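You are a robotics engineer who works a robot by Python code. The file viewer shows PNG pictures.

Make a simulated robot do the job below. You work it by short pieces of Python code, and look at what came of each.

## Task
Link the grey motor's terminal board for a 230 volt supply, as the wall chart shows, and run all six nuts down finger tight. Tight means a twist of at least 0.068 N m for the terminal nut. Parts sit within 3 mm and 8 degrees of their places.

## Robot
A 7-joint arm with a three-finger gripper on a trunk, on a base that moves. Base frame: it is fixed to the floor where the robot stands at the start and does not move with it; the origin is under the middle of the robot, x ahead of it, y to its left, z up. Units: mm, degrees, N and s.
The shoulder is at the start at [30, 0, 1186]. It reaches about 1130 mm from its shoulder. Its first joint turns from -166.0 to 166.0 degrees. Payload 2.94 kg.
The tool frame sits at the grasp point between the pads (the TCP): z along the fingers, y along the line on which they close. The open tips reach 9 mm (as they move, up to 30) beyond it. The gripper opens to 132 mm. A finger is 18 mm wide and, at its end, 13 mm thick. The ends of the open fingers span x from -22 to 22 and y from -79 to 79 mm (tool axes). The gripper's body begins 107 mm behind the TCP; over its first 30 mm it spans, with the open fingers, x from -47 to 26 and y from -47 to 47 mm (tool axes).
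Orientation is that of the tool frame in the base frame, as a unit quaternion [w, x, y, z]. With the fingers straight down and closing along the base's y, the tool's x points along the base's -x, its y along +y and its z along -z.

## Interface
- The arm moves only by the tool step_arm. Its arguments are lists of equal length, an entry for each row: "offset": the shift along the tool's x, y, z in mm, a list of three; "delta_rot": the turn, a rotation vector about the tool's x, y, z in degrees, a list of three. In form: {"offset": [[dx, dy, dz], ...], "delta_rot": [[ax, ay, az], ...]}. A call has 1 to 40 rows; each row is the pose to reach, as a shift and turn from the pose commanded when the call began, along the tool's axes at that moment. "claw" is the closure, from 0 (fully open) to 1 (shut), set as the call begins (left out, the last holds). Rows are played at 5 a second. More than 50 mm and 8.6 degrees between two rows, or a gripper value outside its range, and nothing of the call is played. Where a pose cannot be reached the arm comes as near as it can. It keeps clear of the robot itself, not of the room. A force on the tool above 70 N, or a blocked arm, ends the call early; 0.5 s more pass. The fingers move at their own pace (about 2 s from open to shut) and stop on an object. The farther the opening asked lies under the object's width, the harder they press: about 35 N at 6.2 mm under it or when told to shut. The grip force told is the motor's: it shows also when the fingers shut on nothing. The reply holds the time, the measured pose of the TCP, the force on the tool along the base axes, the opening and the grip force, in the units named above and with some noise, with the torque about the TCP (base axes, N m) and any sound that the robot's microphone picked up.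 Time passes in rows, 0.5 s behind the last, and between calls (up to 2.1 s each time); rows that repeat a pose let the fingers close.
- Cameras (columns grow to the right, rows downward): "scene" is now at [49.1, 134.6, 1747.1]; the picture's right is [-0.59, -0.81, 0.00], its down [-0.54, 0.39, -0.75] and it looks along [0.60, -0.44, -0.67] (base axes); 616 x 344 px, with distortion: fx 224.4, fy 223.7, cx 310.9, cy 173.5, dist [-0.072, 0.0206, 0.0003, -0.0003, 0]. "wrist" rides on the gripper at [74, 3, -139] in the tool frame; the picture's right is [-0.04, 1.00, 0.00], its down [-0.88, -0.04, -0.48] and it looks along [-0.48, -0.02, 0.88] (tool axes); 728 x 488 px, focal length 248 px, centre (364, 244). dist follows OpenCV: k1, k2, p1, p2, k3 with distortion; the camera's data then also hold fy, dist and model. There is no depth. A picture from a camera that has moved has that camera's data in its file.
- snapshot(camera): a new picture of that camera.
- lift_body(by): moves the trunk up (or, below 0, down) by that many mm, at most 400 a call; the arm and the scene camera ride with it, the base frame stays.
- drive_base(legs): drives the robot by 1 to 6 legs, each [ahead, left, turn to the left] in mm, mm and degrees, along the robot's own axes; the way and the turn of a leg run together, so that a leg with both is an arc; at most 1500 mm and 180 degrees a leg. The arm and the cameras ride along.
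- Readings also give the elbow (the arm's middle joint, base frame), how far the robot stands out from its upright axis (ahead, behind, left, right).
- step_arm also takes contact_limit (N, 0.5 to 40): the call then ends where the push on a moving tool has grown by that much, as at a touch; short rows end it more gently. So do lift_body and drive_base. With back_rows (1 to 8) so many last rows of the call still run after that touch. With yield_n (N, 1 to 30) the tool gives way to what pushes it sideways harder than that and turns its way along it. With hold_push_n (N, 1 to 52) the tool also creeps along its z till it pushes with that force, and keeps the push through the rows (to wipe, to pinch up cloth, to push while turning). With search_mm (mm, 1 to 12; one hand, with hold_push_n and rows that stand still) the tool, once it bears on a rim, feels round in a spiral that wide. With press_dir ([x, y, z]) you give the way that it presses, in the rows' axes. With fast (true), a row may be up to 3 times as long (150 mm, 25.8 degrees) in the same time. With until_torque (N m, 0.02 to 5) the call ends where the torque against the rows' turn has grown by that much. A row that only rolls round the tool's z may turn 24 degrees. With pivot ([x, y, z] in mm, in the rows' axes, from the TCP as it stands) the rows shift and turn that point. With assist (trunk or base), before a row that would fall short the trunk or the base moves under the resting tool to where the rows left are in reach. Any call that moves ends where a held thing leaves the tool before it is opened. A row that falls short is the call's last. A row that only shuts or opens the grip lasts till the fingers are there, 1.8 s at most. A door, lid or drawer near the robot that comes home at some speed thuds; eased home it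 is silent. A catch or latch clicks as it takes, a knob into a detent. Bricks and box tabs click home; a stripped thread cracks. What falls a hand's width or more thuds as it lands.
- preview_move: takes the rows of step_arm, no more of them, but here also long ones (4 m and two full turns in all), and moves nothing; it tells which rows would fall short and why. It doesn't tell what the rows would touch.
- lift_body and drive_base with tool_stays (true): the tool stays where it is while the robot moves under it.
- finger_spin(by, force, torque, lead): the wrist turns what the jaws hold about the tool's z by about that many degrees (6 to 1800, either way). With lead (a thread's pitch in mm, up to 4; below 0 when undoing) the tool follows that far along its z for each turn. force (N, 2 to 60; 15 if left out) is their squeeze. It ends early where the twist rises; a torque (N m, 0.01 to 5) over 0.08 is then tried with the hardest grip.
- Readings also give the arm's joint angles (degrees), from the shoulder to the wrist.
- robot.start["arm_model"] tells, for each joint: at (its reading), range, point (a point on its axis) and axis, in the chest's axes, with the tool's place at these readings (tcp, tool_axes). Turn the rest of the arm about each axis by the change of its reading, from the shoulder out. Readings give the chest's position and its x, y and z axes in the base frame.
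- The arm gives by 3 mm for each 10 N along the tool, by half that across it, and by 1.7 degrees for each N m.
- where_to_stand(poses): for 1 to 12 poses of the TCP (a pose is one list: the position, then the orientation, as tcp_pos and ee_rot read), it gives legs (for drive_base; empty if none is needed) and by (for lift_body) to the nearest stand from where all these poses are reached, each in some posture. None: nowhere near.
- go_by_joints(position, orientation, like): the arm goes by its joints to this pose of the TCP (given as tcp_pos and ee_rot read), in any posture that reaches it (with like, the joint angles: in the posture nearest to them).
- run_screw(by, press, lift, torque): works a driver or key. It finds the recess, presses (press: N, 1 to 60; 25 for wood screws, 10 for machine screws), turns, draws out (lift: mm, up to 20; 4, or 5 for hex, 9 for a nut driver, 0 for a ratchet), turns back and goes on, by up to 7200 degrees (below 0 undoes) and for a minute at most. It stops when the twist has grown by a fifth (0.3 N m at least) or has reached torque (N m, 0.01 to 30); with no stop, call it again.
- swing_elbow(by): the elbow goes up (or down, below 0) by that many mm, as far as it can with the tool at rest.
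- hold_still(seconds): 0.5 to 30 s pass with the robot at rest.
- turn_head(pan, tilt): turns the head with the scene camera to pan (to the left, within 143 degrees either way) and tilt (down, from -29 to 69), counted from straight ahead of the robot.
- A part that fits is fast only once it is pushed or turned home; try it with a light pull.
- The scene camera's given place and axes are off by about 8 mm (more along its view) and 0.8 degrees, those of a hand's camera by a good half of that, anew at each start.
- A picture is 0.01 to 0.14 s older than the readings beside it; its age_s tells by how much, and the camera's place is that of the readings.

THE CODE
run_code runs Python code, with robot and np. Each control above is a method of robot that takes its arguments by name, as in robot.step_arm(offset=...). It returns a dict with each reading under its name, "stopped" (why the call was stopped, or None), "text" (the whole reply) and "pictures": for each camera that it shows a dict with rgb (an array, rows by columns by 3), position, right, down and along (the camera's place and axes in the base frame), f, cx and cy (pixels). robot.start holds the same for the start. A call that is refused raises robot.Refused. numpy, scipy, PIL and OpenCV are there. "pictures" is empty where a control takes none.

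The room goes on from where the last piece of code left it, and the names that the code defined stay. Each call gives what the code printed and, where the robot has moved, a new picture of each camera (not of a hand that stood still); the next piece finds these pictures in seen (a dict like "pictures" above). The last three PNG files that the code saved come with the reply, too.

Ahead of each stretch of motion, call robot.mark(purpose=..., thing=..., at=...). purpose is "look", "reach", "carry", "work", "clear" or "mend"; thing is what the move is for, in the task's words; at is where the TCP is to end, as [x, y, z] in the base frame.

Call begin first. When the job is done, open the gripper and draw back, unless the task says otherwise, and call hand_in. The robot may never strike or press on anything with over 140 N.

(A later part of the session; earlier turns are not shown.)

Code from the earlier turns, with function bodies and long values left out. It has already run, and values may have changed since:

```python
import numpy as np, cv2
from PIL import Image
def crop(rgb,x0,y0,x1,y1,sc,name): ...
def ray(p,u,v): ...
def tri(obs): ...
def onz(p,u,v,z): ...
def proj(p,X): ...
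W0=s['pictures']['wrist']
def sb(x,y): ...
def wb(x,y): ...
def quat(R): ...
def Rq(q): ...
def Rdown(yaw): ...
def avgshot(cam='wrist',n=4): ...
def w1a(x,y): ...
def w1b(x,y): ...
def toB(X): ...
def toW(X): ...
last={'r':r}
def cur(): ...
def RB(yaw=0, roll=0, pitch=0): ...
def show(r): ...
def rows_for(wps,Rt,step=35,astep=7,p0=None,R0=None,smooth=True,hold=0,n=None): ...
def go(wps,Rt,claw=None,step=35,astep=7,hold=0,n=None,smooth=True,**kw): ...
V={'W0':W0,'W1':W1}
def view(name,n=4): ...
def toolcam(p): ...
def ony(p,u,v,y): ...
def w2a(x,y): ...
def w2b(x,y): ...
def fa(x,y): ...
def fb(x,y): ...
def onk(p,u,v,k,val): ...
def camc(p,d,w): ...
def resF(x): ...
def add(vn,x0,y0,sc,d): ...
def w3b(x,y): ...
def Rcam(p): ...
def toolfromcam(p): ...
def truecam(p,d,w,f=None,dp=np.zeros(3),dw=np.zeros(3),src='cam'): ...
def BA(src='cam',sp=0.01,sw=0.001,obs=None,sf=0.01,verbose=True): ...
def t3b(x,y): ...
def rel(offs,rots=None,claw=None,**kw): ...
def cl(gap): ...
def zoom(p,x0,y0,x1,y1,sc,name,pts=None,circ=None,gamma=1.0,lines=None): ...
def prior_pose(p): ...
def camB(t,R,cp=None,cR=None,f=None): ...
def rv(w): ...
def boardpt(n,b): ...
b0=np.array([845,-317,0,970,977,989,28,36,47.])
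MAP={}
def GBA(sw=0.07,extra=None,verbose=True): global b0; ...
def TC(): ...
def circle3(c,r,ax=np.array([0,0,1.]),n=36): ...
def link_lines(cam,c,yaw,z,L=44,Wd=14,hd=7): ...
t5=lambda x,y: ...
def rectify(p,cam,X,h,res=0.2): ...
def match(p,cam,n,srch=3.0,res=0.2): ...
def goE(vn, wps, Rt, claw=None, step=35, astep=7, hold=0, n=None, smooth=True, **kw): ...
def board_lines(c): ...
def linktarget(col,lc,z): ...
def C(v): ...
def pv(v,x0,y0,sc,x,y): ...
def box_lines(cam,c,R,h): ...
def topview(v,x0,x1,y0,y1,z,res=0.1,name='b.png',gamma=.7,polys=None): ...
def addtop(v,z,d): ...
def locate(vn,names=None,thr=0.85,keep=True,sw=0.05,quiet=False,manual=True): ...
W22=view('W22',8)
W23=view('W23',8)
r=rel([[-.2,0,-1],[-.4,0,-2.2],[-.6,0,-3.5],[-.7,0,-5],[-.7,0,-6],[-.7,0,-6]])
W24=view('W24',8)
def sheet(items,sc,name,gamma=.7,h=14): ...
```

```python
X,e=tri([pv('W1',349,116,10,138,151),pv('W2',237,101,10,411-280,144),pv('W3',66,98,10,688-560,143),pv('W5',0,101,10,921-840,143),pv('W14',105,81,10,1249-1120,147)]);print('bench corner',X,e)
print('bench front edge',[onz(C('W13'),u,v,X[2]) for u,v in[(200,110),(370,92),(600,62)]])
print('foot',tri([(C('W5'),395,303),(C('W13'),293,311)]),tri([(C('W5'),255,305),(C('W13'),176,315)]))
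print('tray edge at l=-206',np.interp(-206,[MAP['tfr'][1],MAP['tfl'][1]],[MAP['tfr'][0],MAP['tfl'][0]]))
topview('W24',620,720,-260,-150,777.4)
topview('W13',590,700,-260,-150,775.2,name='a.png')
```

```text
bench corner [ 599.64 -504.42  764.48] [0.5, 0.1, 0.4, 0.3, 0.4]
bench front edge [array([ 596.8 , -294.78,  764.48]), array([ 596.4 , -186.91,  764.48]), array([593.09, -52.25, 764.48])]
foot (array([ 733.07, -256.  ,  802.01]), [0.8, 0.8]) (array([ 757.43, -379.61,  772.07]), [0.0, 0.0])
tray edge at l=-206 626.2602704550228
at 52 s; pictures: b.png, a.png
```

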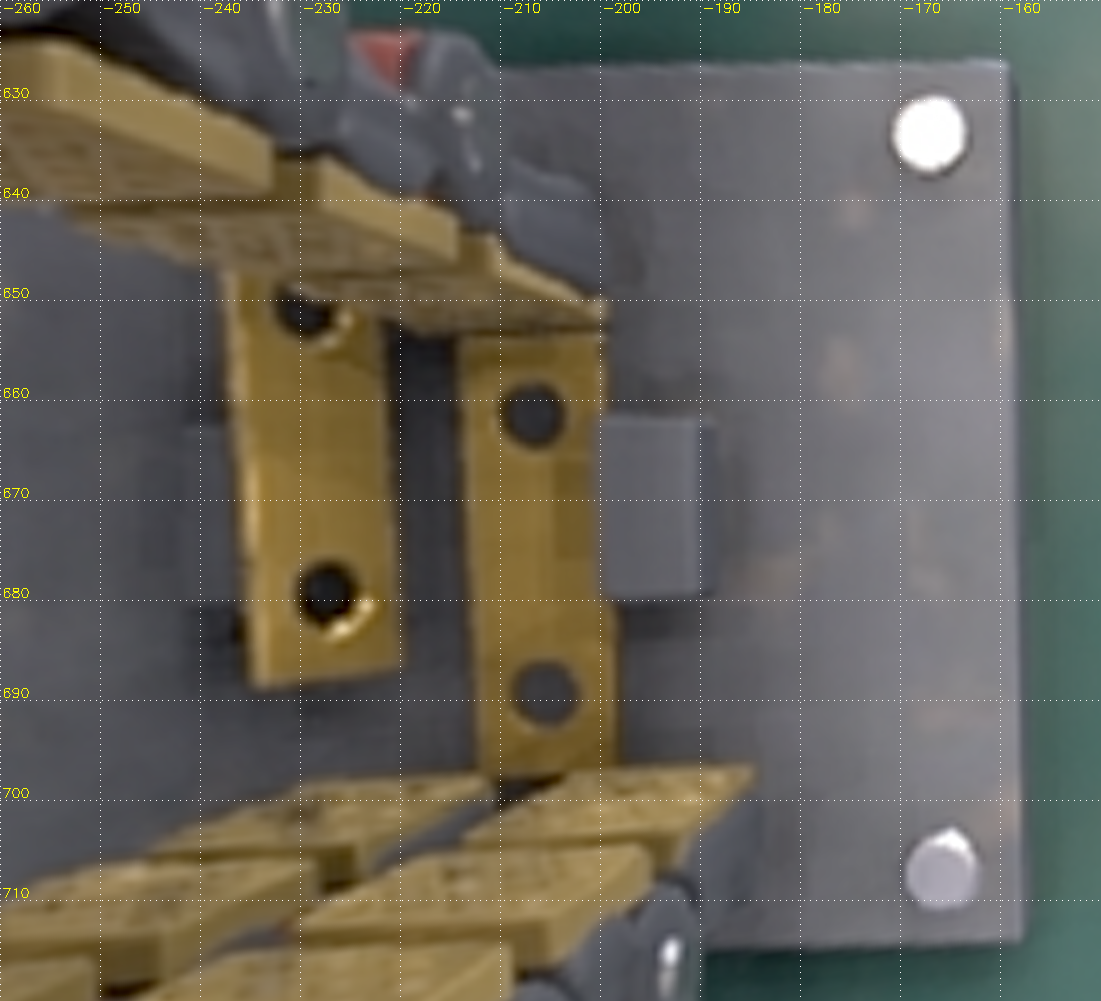

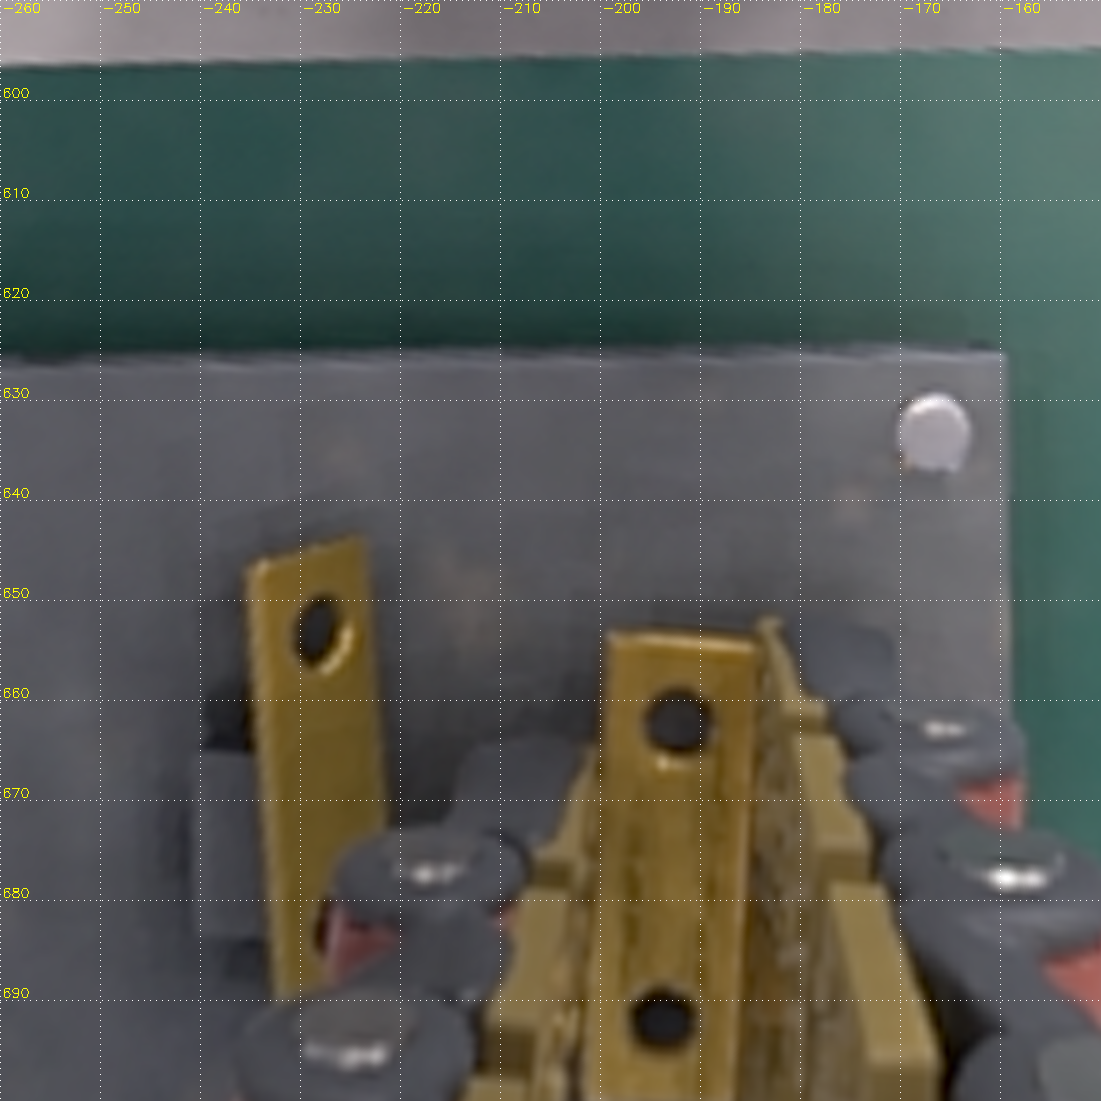

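```python
robot.mark(purpose="mend",thing="second link: slide it to the tray's front edge",at=toW([660,-194,799]).tolist())
r=goE('W24',[[675.2,-206,818],[685,-202,826]],RB(-70),n=3)
r=go([[705,-194,826],[710,-192.6,818],[710,-192.6,803]],RB(0.8),claw=cl(15),astep=9,hold=1)
W25=view('W25',8);locate('W25')
topview('W25',620,730,-260,-150,777.4)
```

```text
t 52.7 B [ 685.61 -201.17  825.6 ] rot [ -0.12   0.02 -69.85] F [ 0.32  0.01 -0.4 ] T [ 0.01 -0.01  0.  ] gap 43.1 gf 0.1 stop None
    ["joints allow a turn about the tool's z of: [90.0, -240.0]"]
t 55.5 B [ 707.42 -192.24  804.4 ] rot [ 0.55 -0.19  0.91] F [0.32 0.74 0.5 ] T [ 0.   -0.02  0.  ] gap 15.2 gf 0.0 stop None
    ["joints allow a turn about the tool's z of: [160.0, -170.0]"]
W25 pose [ 708.96 -192.59  803.49] rot [ 0.54 -0.14  0.97] corr [ 1.04 -0.4  -0.36] used [('sfl', 0.97), ('n2', 0.9), ('n3', 0.88), ('n4', 0.89), ('n5', 0.88), ('n6', 0.91)] cost 4.7
at 55 s; pictures: scene, wrist, b.png
```

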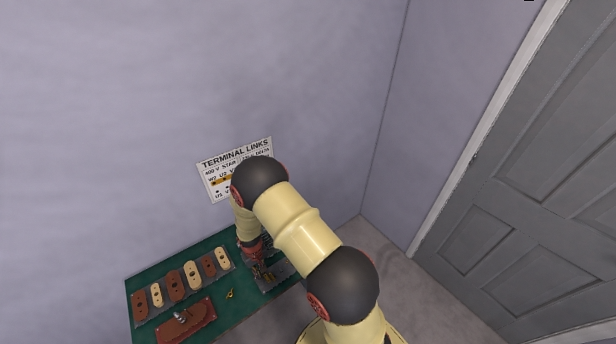

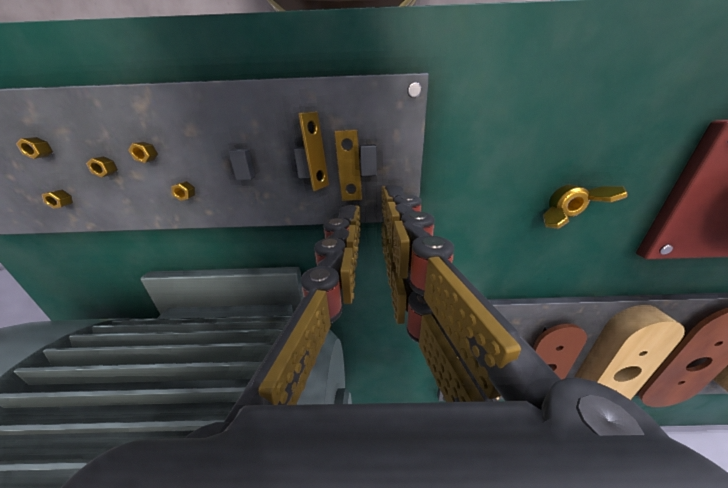

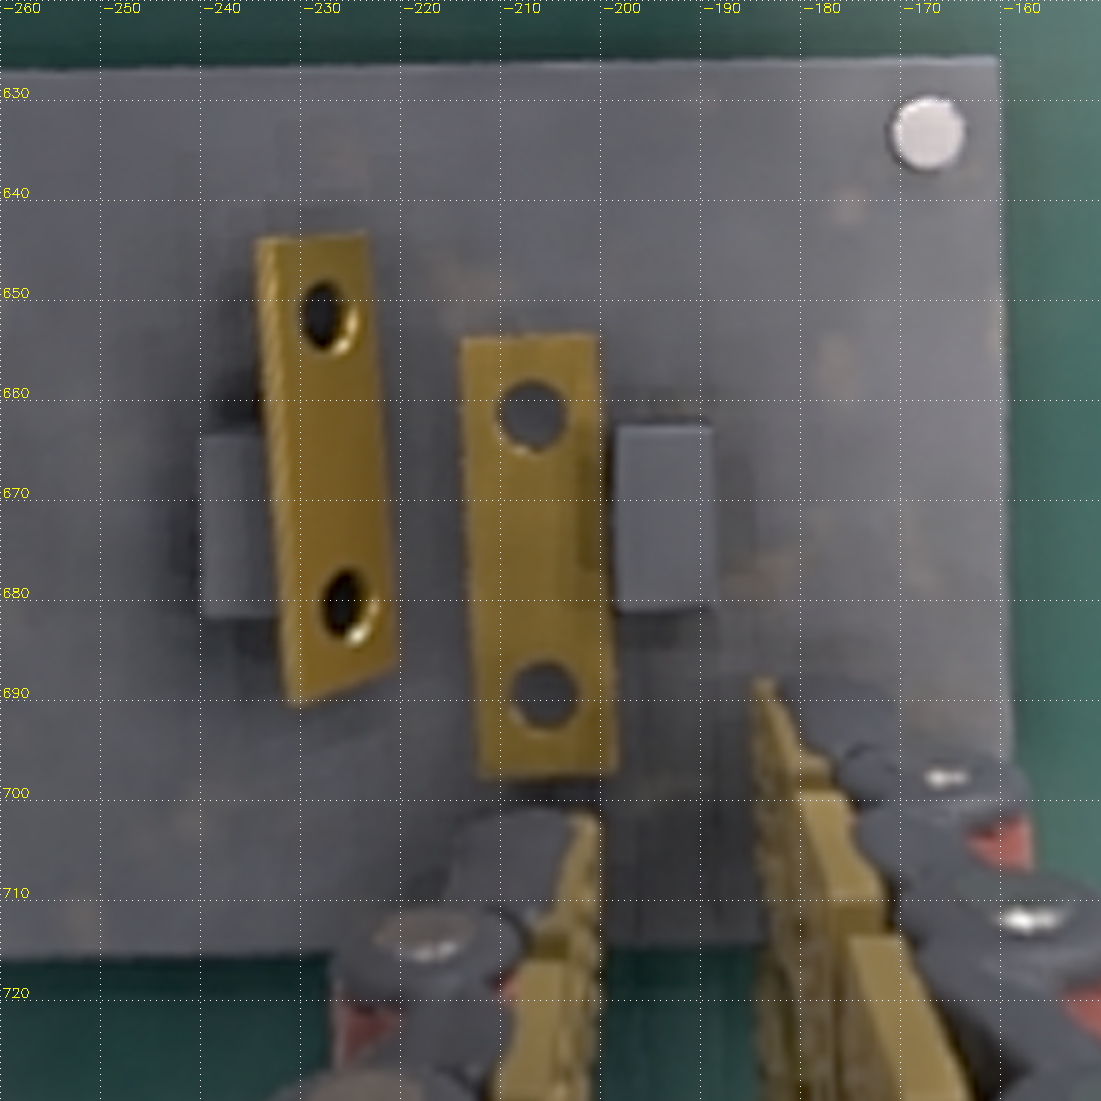

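```python
r=rel([[0,-.4,2.5],[0,-.4,4.2],[0,-.4,4.8]])
r=rel([[x,-0.01*x,0] for x in [1.5,4,8,13,18,23,28,33,38,42,45,46.5,46.5]],hold_push_n=1.5)
W26=view('W26',8);locate('W26')
topview('W26',590,700,-260,-150,777.4)
```

```text
t 56.2 B [ 710.64 -193.68  800.3 ] rot [ 0.55 -0.19  0.8 ] F [-0.06 -0.19  1.  ] T [ 0.   -0.03 -0.02] gap 15.2 gf 0.2 stop None
    ["joints allow a turn about the tool's z of: [160.0, -170.0]"]
t 59.1 B [ 662.81 -194.32  798.  ] rot [ 0.44 -0.18  0.8 ] F [ 1.19 -0.55  1.5 ] T [-0.04 -0.04 -0.02] gap 15.2 gf 0.7 stop None
    ["joints allow a turn about the tool's z of: [160.0, -170.0]"]
W26 pose [ 663.22 -193.77  798.39] rot [ 0.47 -0.11  0.81] corr [0.09 0.05 0.31] used [('sbr', 0.94), ('n6', 0.89)] cost 0.7
at 59 s; pictures: scene, wrist, b.png
```

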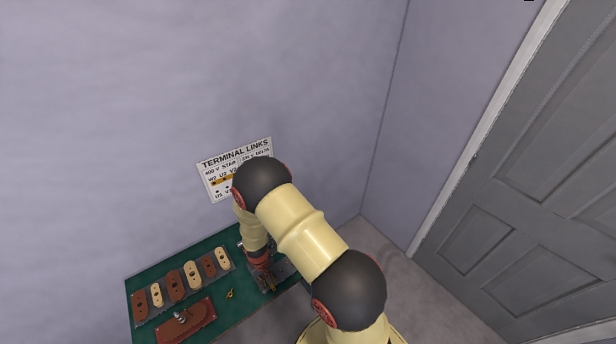

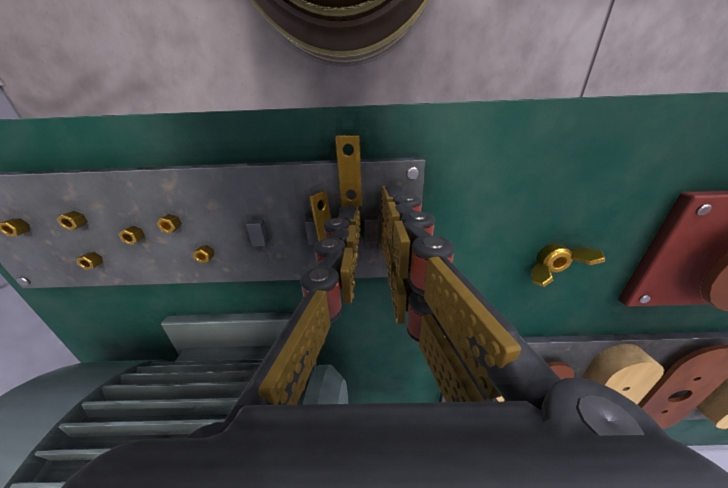

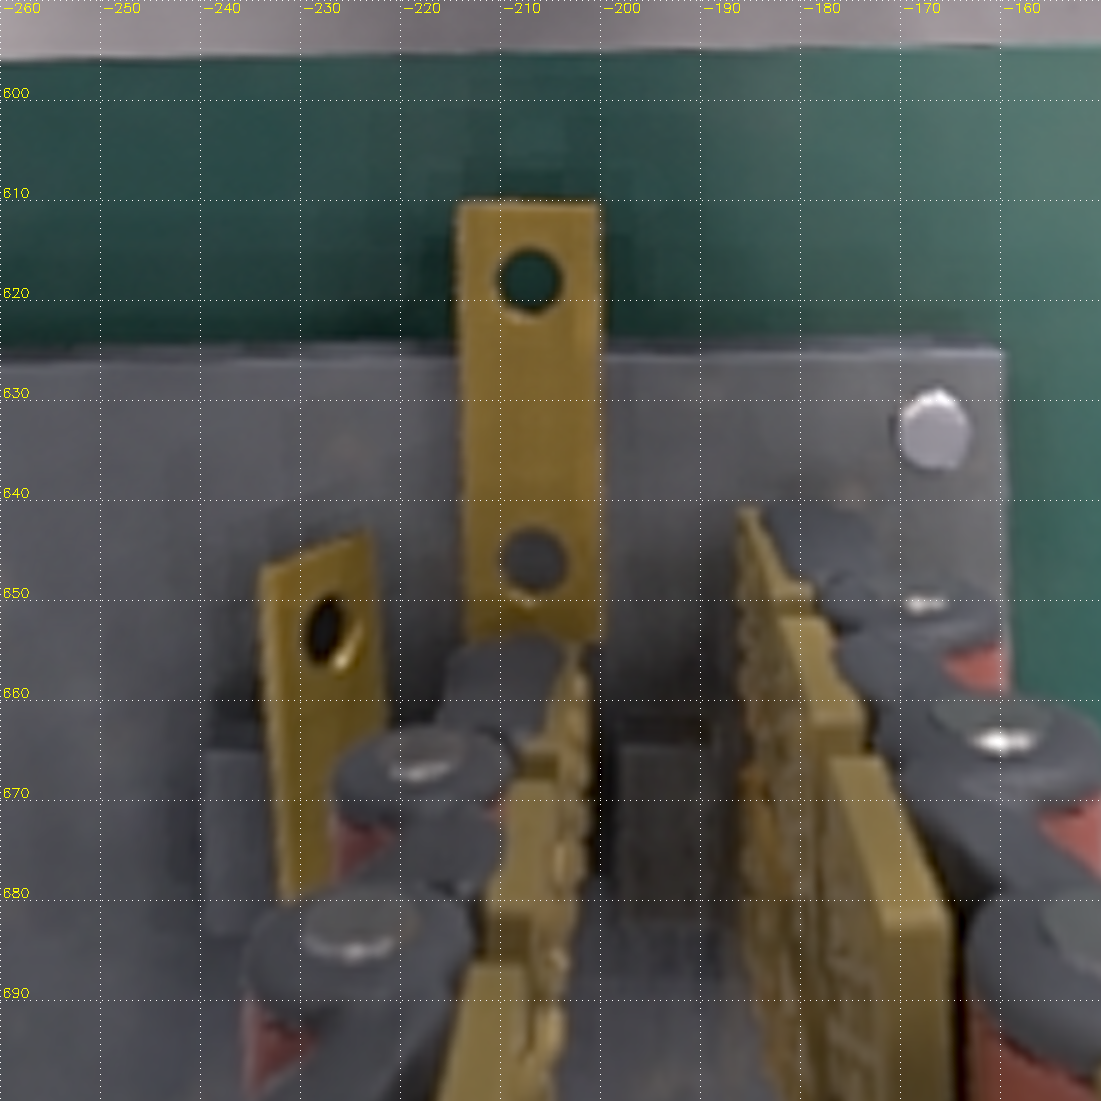

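```python
r=rel([[x,0,0] for x in [1.5,3,4.1,4.1]],hold_push_n=1.5)
W27=view('W27',8);locate('W27')
topview('W27',590,700,-260,-150,777.4)
```

```text
t 60.1 B [ 660.2  -193.26  798.4 ] rot [ 0.55 -0.19  0.8 ] F [ 1.22 -1.18  1.  ] T [ 0.01 -0.    0.02] gap 15.2 gf 0.0 stop None
    ["joints allow a turn about the tool's z of: [170.0, -170.0]"]
W27 pose [ 659.42 -193.89  798.64] rot [ 0.53 -0.16  0.84] corr [-0.39 -0.01  0.32] used [('sbr', 0.94), ('n6', 0.88)] cost 1.1
at 60 s; pictures: scene, wrist, b.png
```

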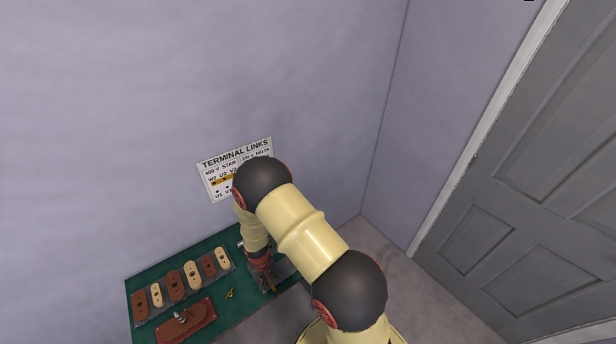

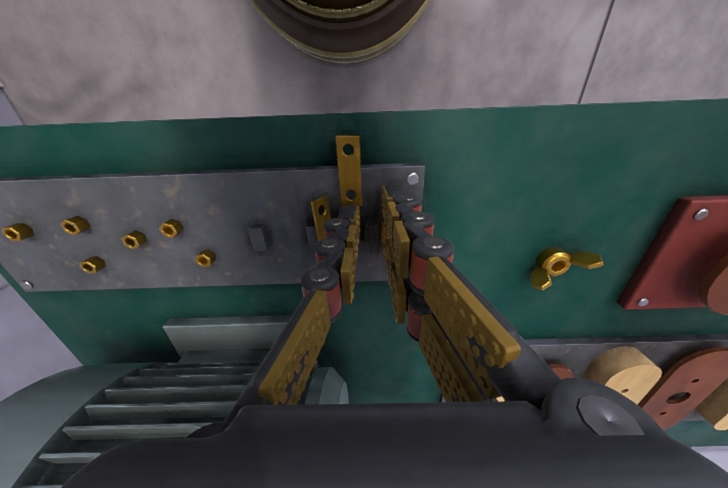

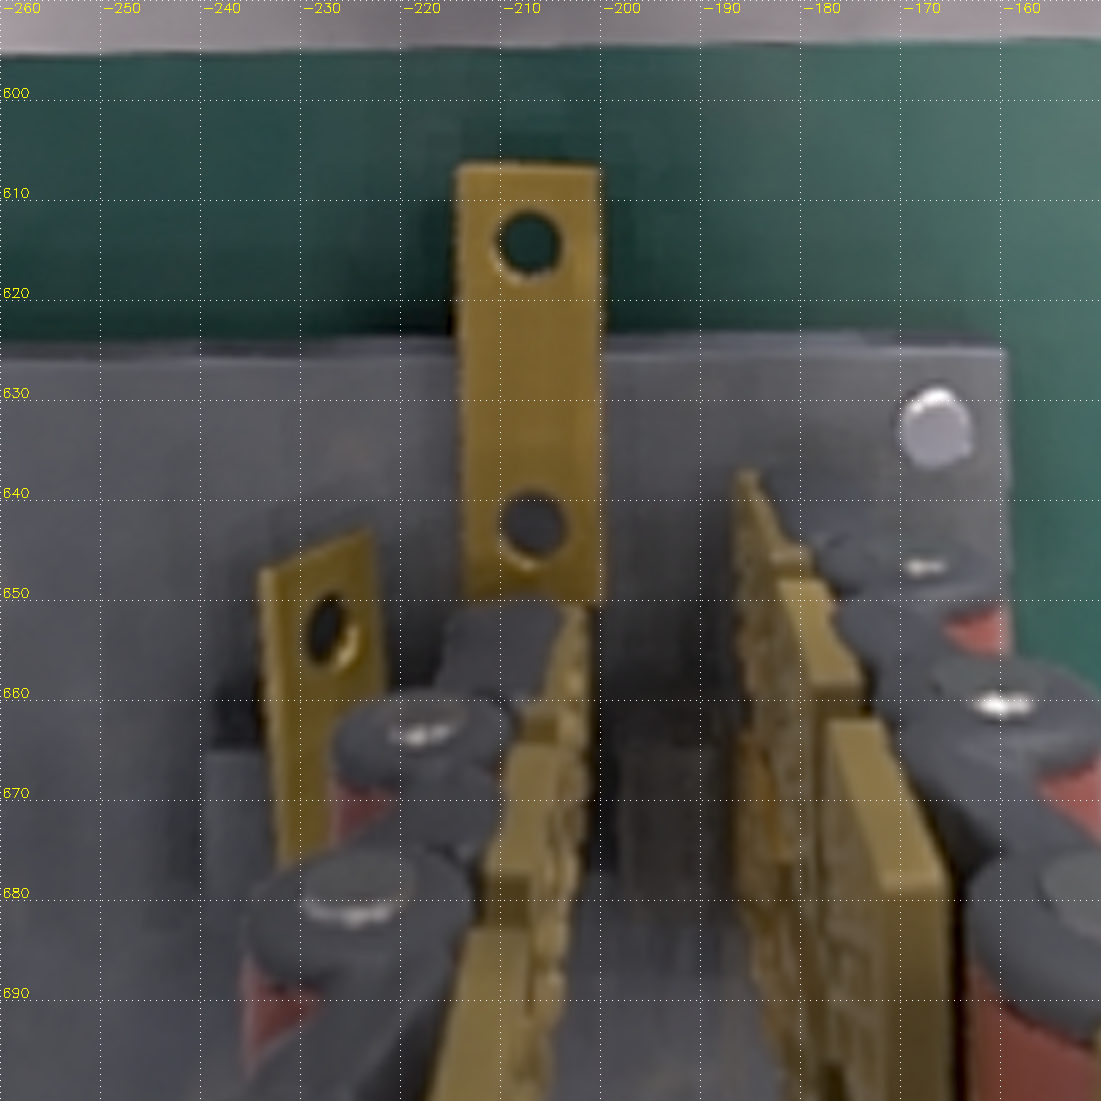

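```python
robot.mark(purpose="mend",thing="second link: grip its overhanging end",at=toW([602.6,-206.9,795.4]).tolist())
r=goE('W27',[[660.5,-193.9,815],[602.3,-206.9,820],[602.3,-206.9,806]],RB(0.8),claw=cl(22),step=25,hold=1)
W28=view('W28',8);locate('W28')
topview('W28',570,680,-260,-150,777.4)
```

```text
t 61.8 B [ 603.83 -206.64  804.5 ] rot [0.02 0.11 0.91] F [-0.44  0.65 -0.4 ] T [ 0.06 -0.02 -0.03] gap 23.4 gf 0.0 stop None
    ["joints allow a turn about the tool's z of: [160.0, -180.0]"]
W28 pose [ 603.63 -206.2   804.72] rot [0.01 0.12 0.9 ] corr [ 0.11 -0.08 -0.32] used [('sbr', 0.96), ('sfr', 0.92)] cost 1.5
at 62 s; pictures: scene, wrist, b.png
```

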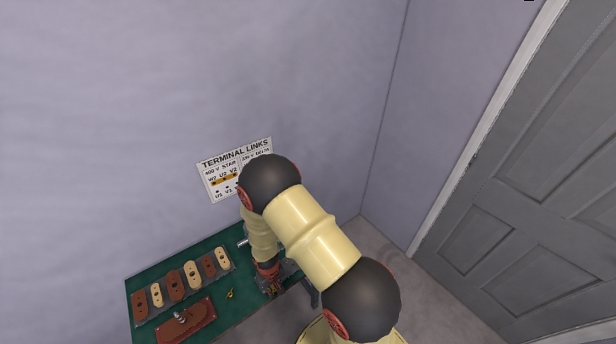

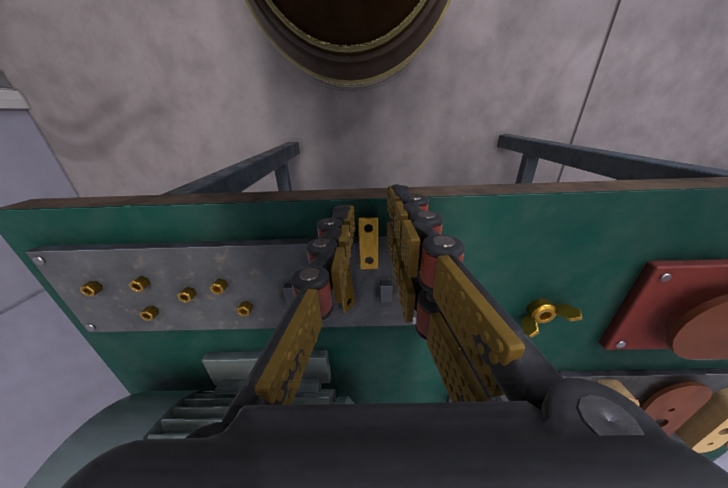

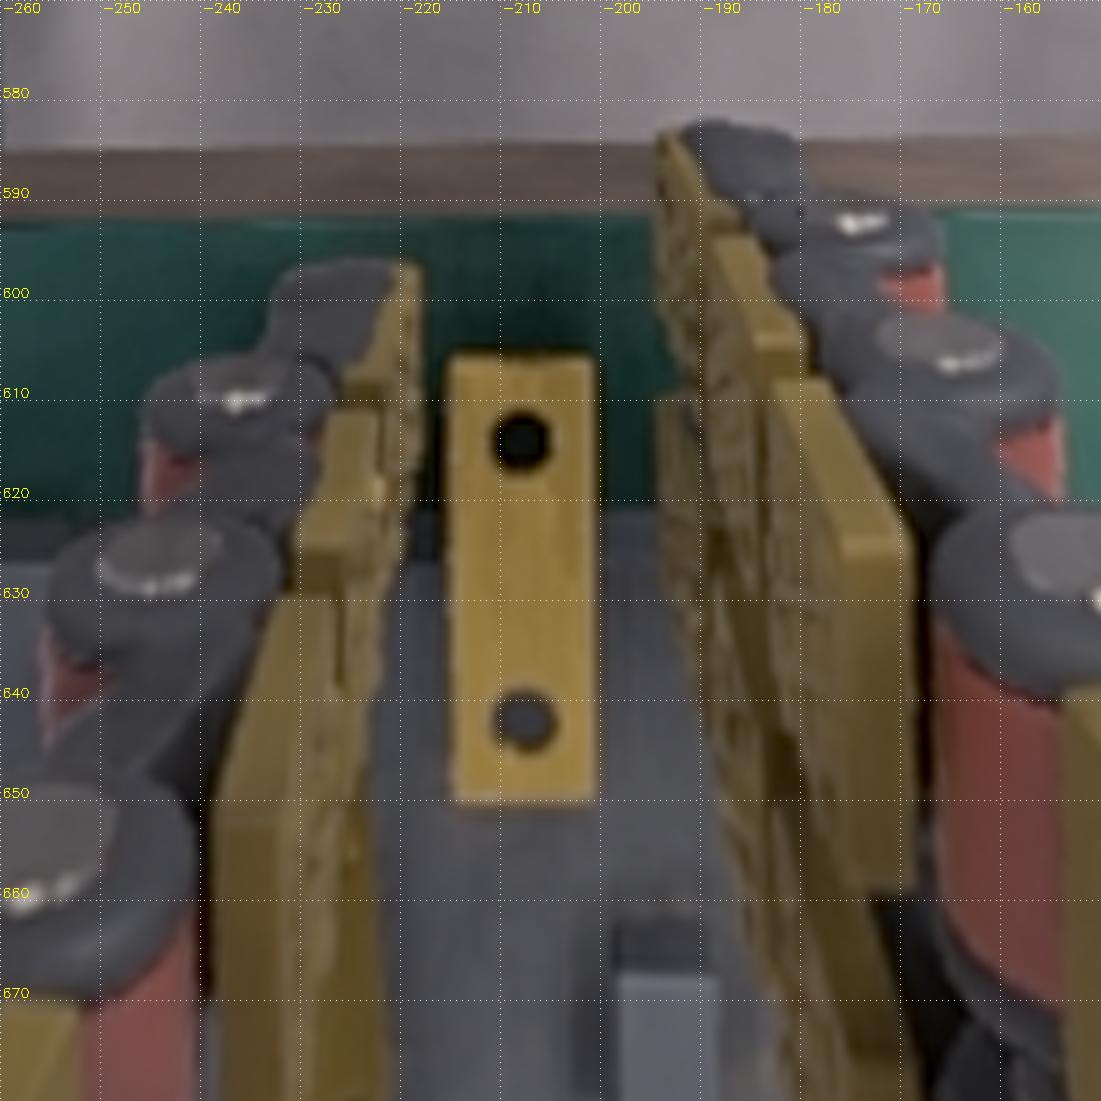

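```python
r=rel([[1.0,-1.0,1.5],[1.3,-1.3,3.5],[1.3,-1.3,5.5],[1.3,-1.3,7.5],[1.3,-1.3,9.2],[1.3,-1.3,9.2]],contact_limit=3)
W29=view('W29',8);locate('W29')
topview('W29',570,680,-260,-150,777.4)
```

```text
t 63.1 B [ 600.33 -207.62  796.7 ] rot [0.03 0.23 0.91] F [ 0.48  0.59 -0.5 ] T [0. 0. 0.] gap 23.4 gf 0.0 stop None
    ["joints allow a turn about the tool's z of: [160.0, -180.0]"]
W29 pose [ 600.7  -208.05  796.  ] rot [-0.04  0.2   0.88] corr [ 0.71 -0.09 -0.23] used [('sbr', 0.94), ('sfr', 0.92)] cost 5.1
at 63 s; pictures: scene, wrist, b.png
```

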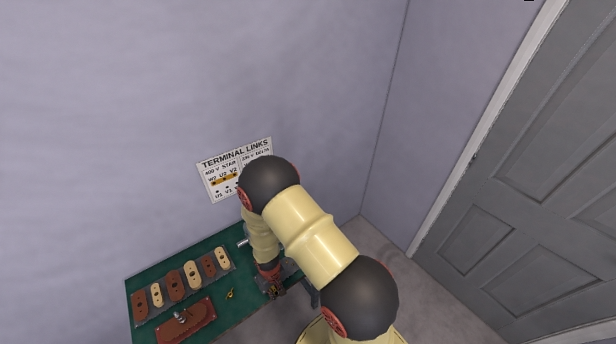

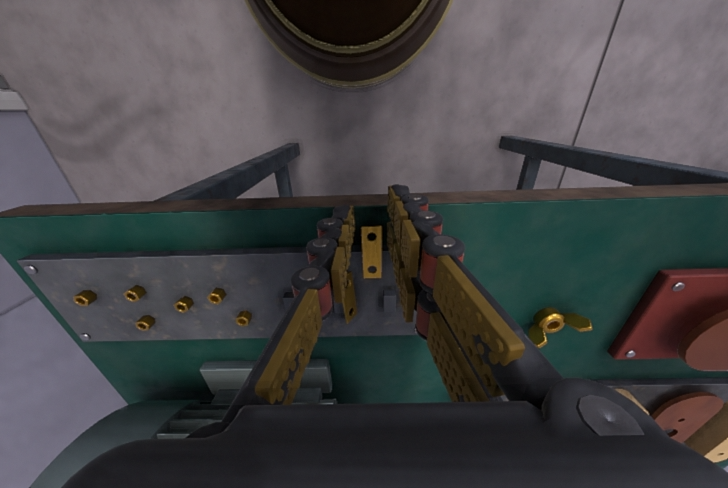

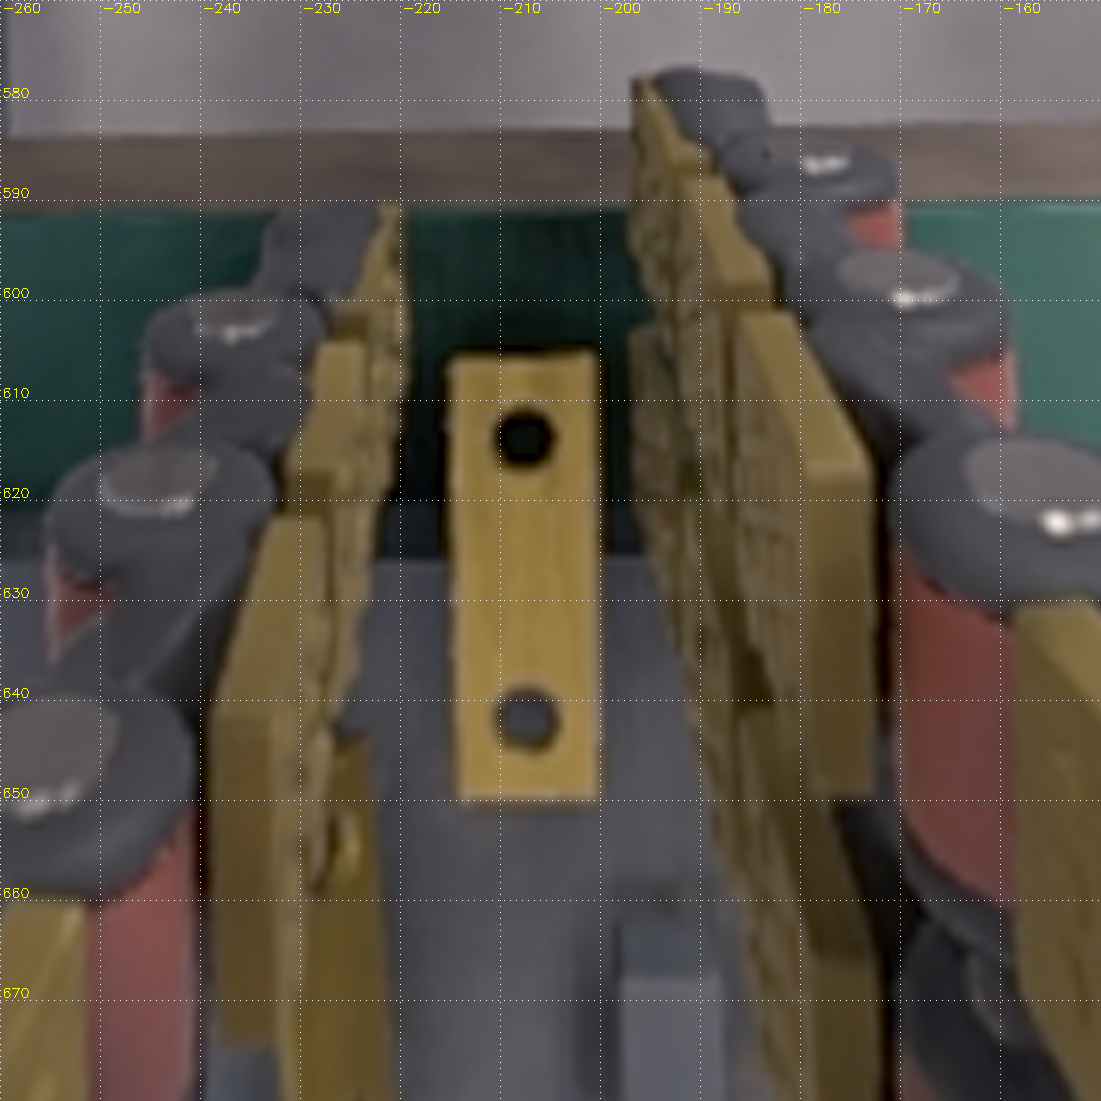

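```python
r=rel([[-1.2,.3,.2],[-2.2,.6,.4],[-2.2,.6,.4]],contact_limit=2.5)
W30=view('W30',8);locate('W30')
topview('W30',570,680,-260,-150,777.4)
```

```text
t 63.9 B [ 602.62 -207.23  796.4 ] rot [0.03 0.23 0.91] F [ 0.21 -0.37  0.  ] T [ 0.01  0.01 -0.01] gap 23.4 gf 0.1 stop None
    ["joints allow a turn about the tool's z of: [160.0, -180.0]"]
W30 pose [ 603.28 -207.58  795.59] rot [-0.01  0.19  0.88] corr [ 1.1   0.06 -0.5 ] used [('sbr', 0.91), ('sfr', 0.92)] cost 7.1
at 64 s; pictures: scene, wrist, b.png
```

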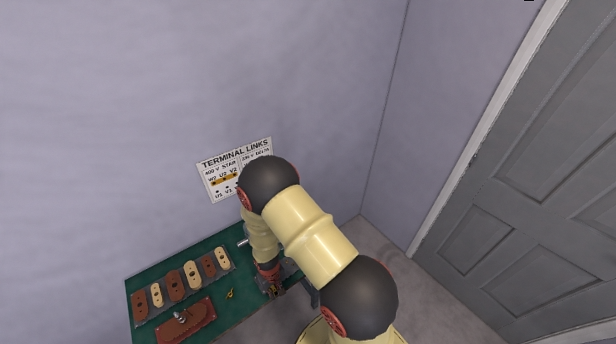

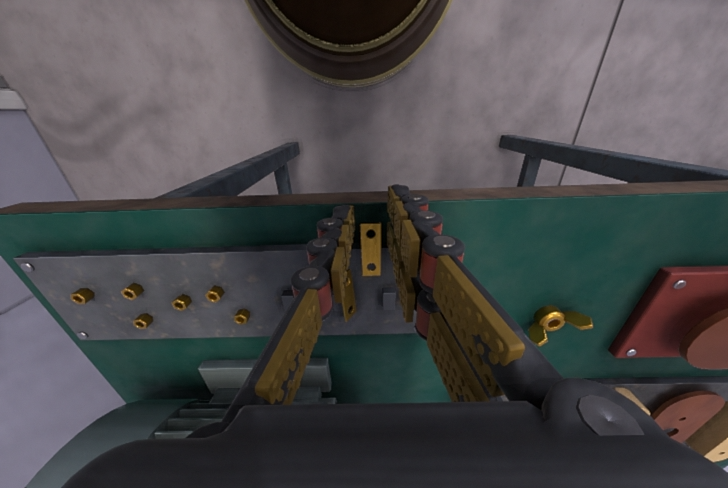

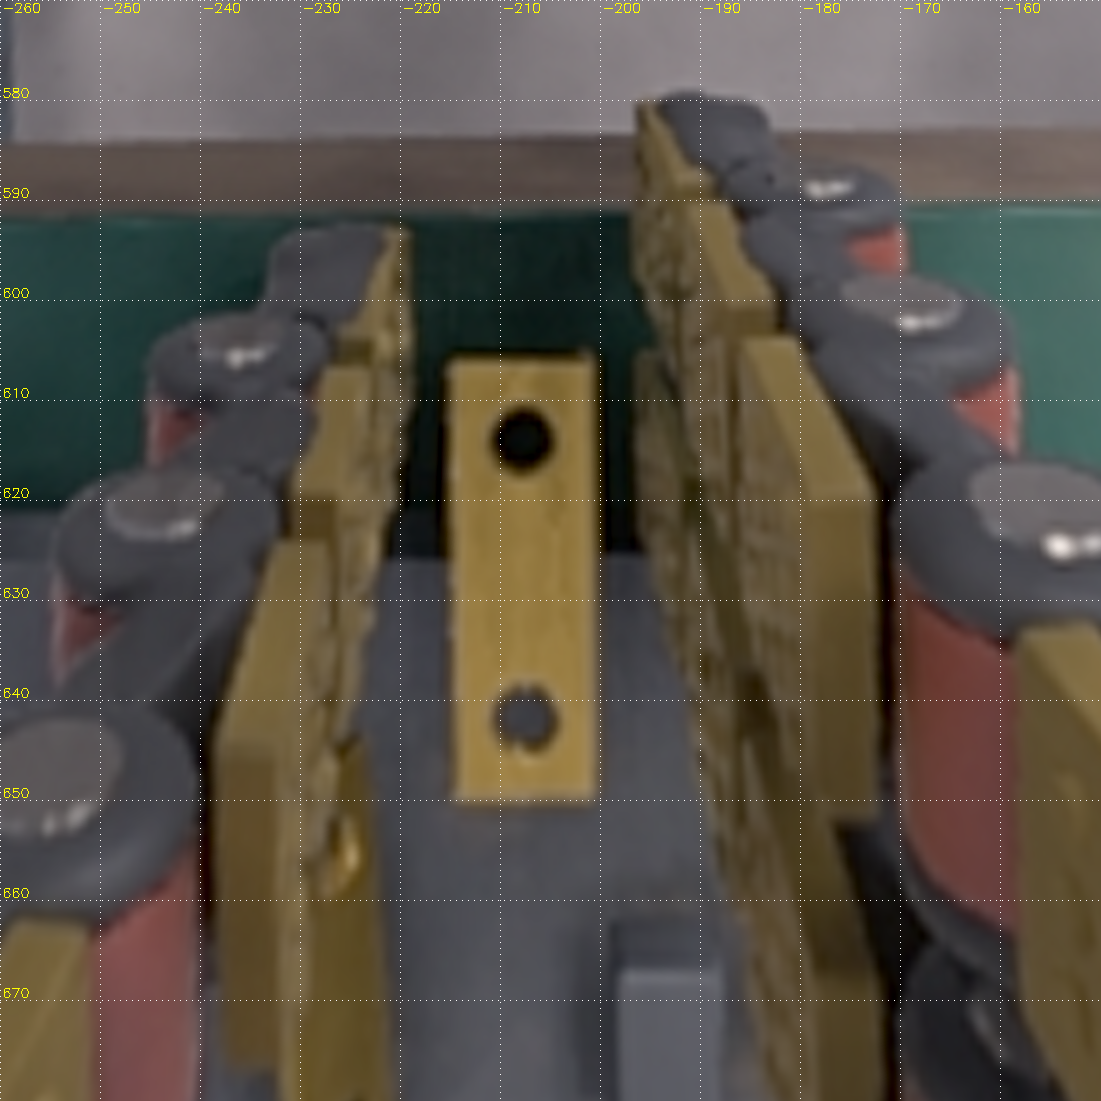

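```python
r=rel([[0,0,0]]*5,claw=cl(10.8))
W31=view('W31',8);locate('W31')
zoom(W31,330,175,420,295,10,'a.png',gamma=.7,lines=link_lines(TC(),[-24.7,-.25],0,18.2))
```

```text
t 65.7 B [ 602.77 -207.8   796.  ] rot [-0.44  0.18  0.8 ] F [-0.11 -0.38  0.1 ] T [-0.04 -0.01 -0.01] gap 14.2 gf 10.1 stop None
    ['mean force: [0.36, -0.12, -0.05]', "joints allow a turn about the tool's z of: [160.0, -180.0]"]
W31 pose [ 603.43 -207.78  795.17] rot [-0.42  0.11  0.84] corr [ 0.3  -0.02 -0.49] used [('sbr', 0.89), ('sfr', 0.91)] cost 2.8
at 66 s; pictures: scene, wrist, a.png
```

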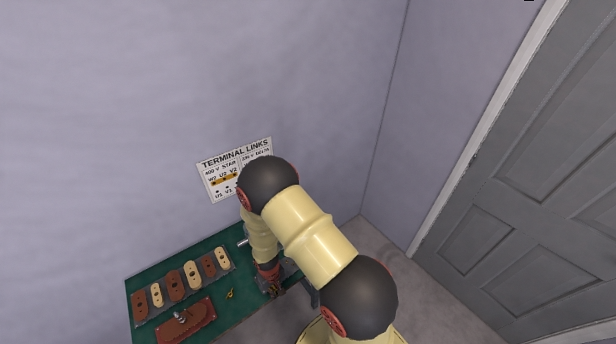

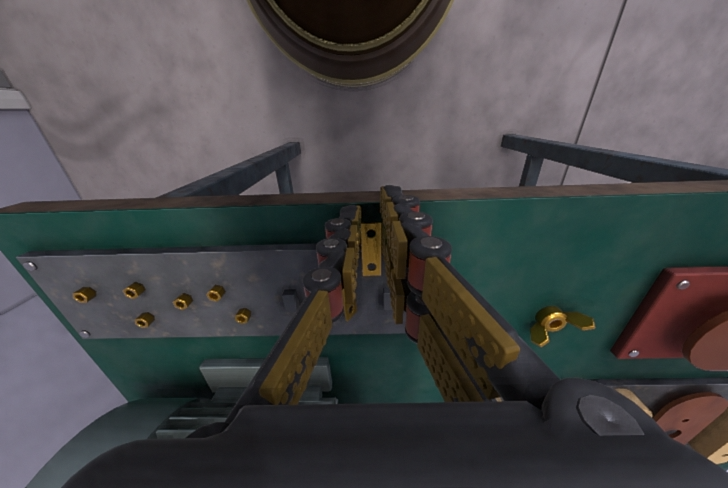

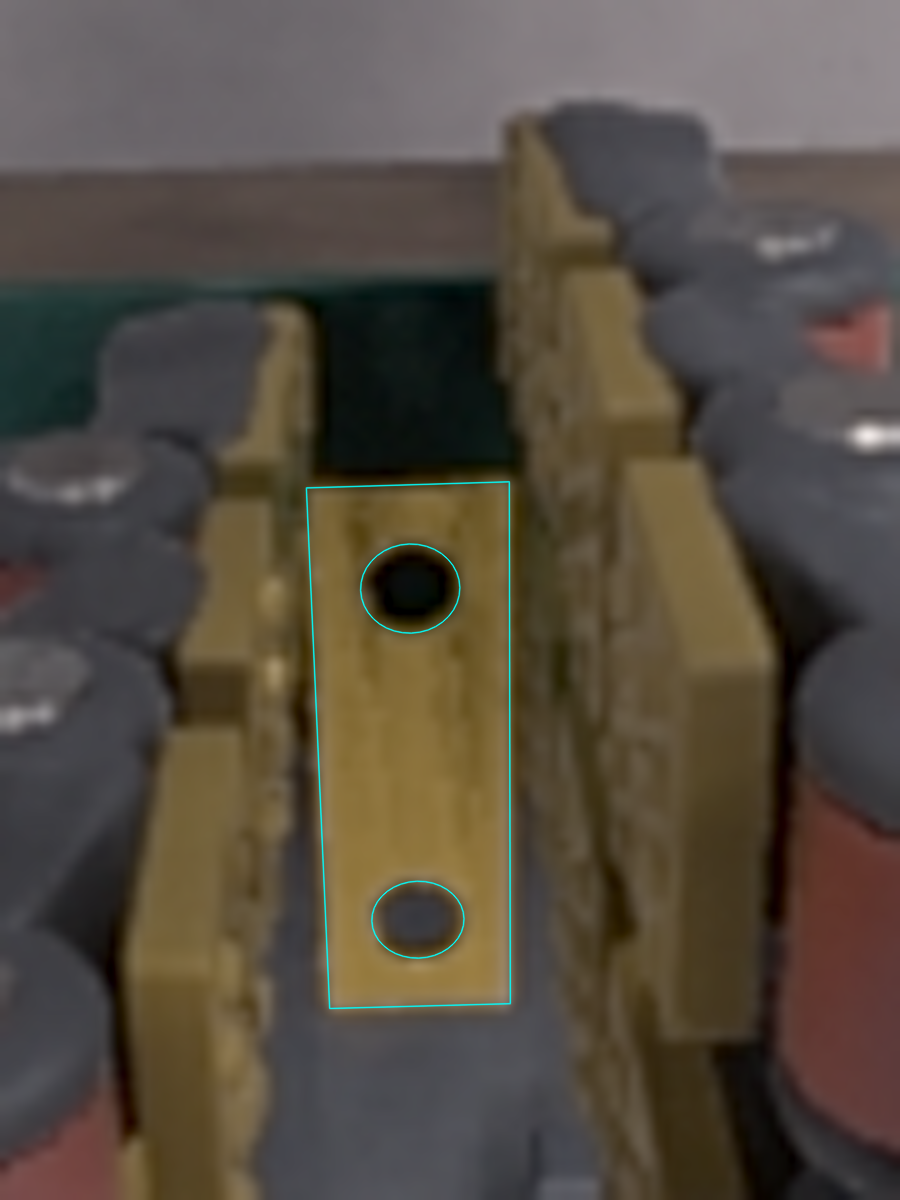

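```python
lc=np.array([-24.75,-0.25]);tg=linktarget(('U1','W2'),lc,1012);print(tg)
robot.mark(purpose="carry",thing="second link onto studs U1-W2",at=toW([tg[0],tg[1],997]).tolist())
r=rel([[0.2,0,-1.5],[0.2,0,-4],[0,0,-8],[-1,0,-14],[-3,0,-21],[-6,0,-27],[-8,0,-30]])
W32=view('W32',8);locate('W32')
zoom(W32,330,175,420,295,10,'a.png',gamma=.7,lines=link_lines(TC(),lc,0,18))
```

```text
[ 822.01 -288.16 1012.  ]
t 67.5 B [ 611.25 -208.35  826.9 ] rot [-0.44  0.18  0.8 ] F [0.15 0.16 0.7 ] T [0.02 0.01 0.01] gap 14.2 gf 9.7 stop None
    ["joints allow a turn about the tool's z of: [160.0, -170.0]"]
W32 pose [ 611.64 -207.49  825.88] rot [-0.37  0.09  0.81] corr [ 0.1   0.16 -0.84] used [('sbr', 0.95), ('sfr', 0.93)] cost 3.6
at 68 s; pictures: scene, wrist, a.png
```

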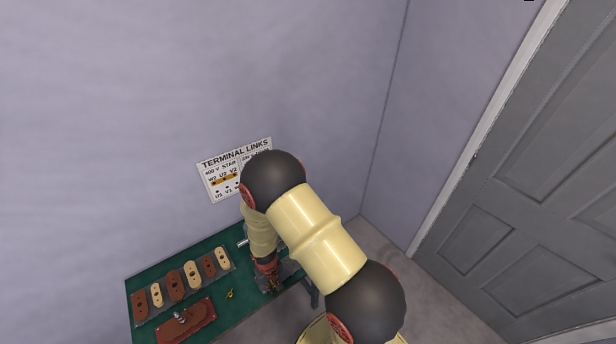

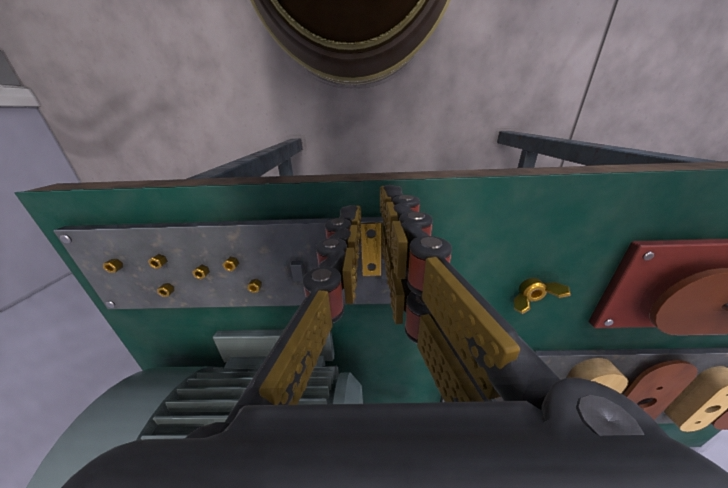

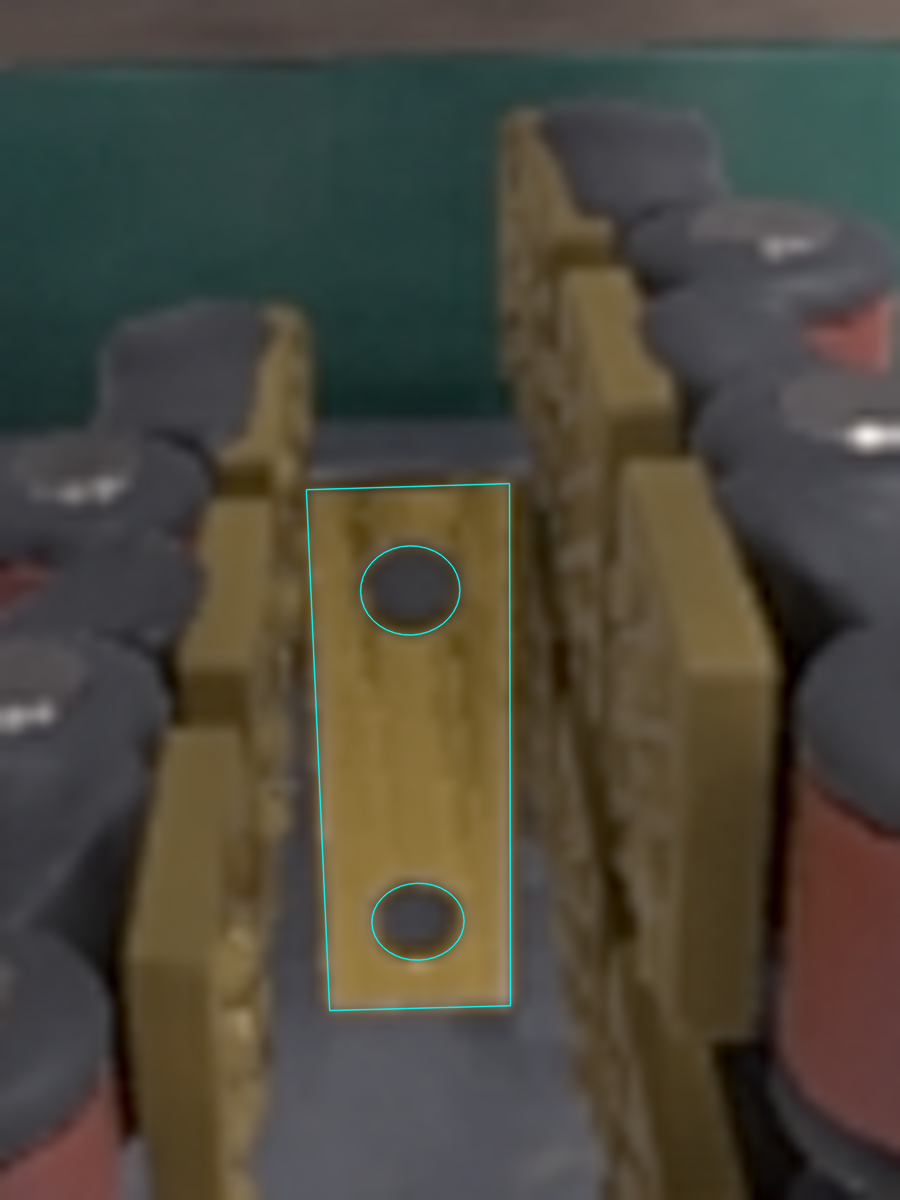

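```python
r=goE('W32',[[635,-213,940],[700,-250,1050],[tg[0],tg[1],1048],tg],RB(b0[2]),step=32,hold=2)
W33=view('W33',8);locate('W33')
zoom(W33,270,165,420,295,9,'a.png',gamma=.7,lines=board_lines(C('W33'))+link_lines(TC(),lc,0,18))
```

```text
t 71.2 B [ 821.1  -290.27 1012.8 ] rot [ 0.21 -0.15  0.8 ] F [-0.36  0.21  0.8 ] T [-0.02  0.01  0.01] gap 14.2 gf 9.9 stop None
    ['mean force: [-0.14, -0.13, -0.34]', "joints allow a turn about the tool's z of: [170.0, -160.0]"]
W33 pose [ 821.38 -289.41 1012.44] rot [ 0.19 -0.11  0.81] corr [0.35 0.78 0.01] used [('lW', 0.97), ('lV', 0.94)] cost 1.4
at 71 s; pictures: scene, wrist, a.png
```

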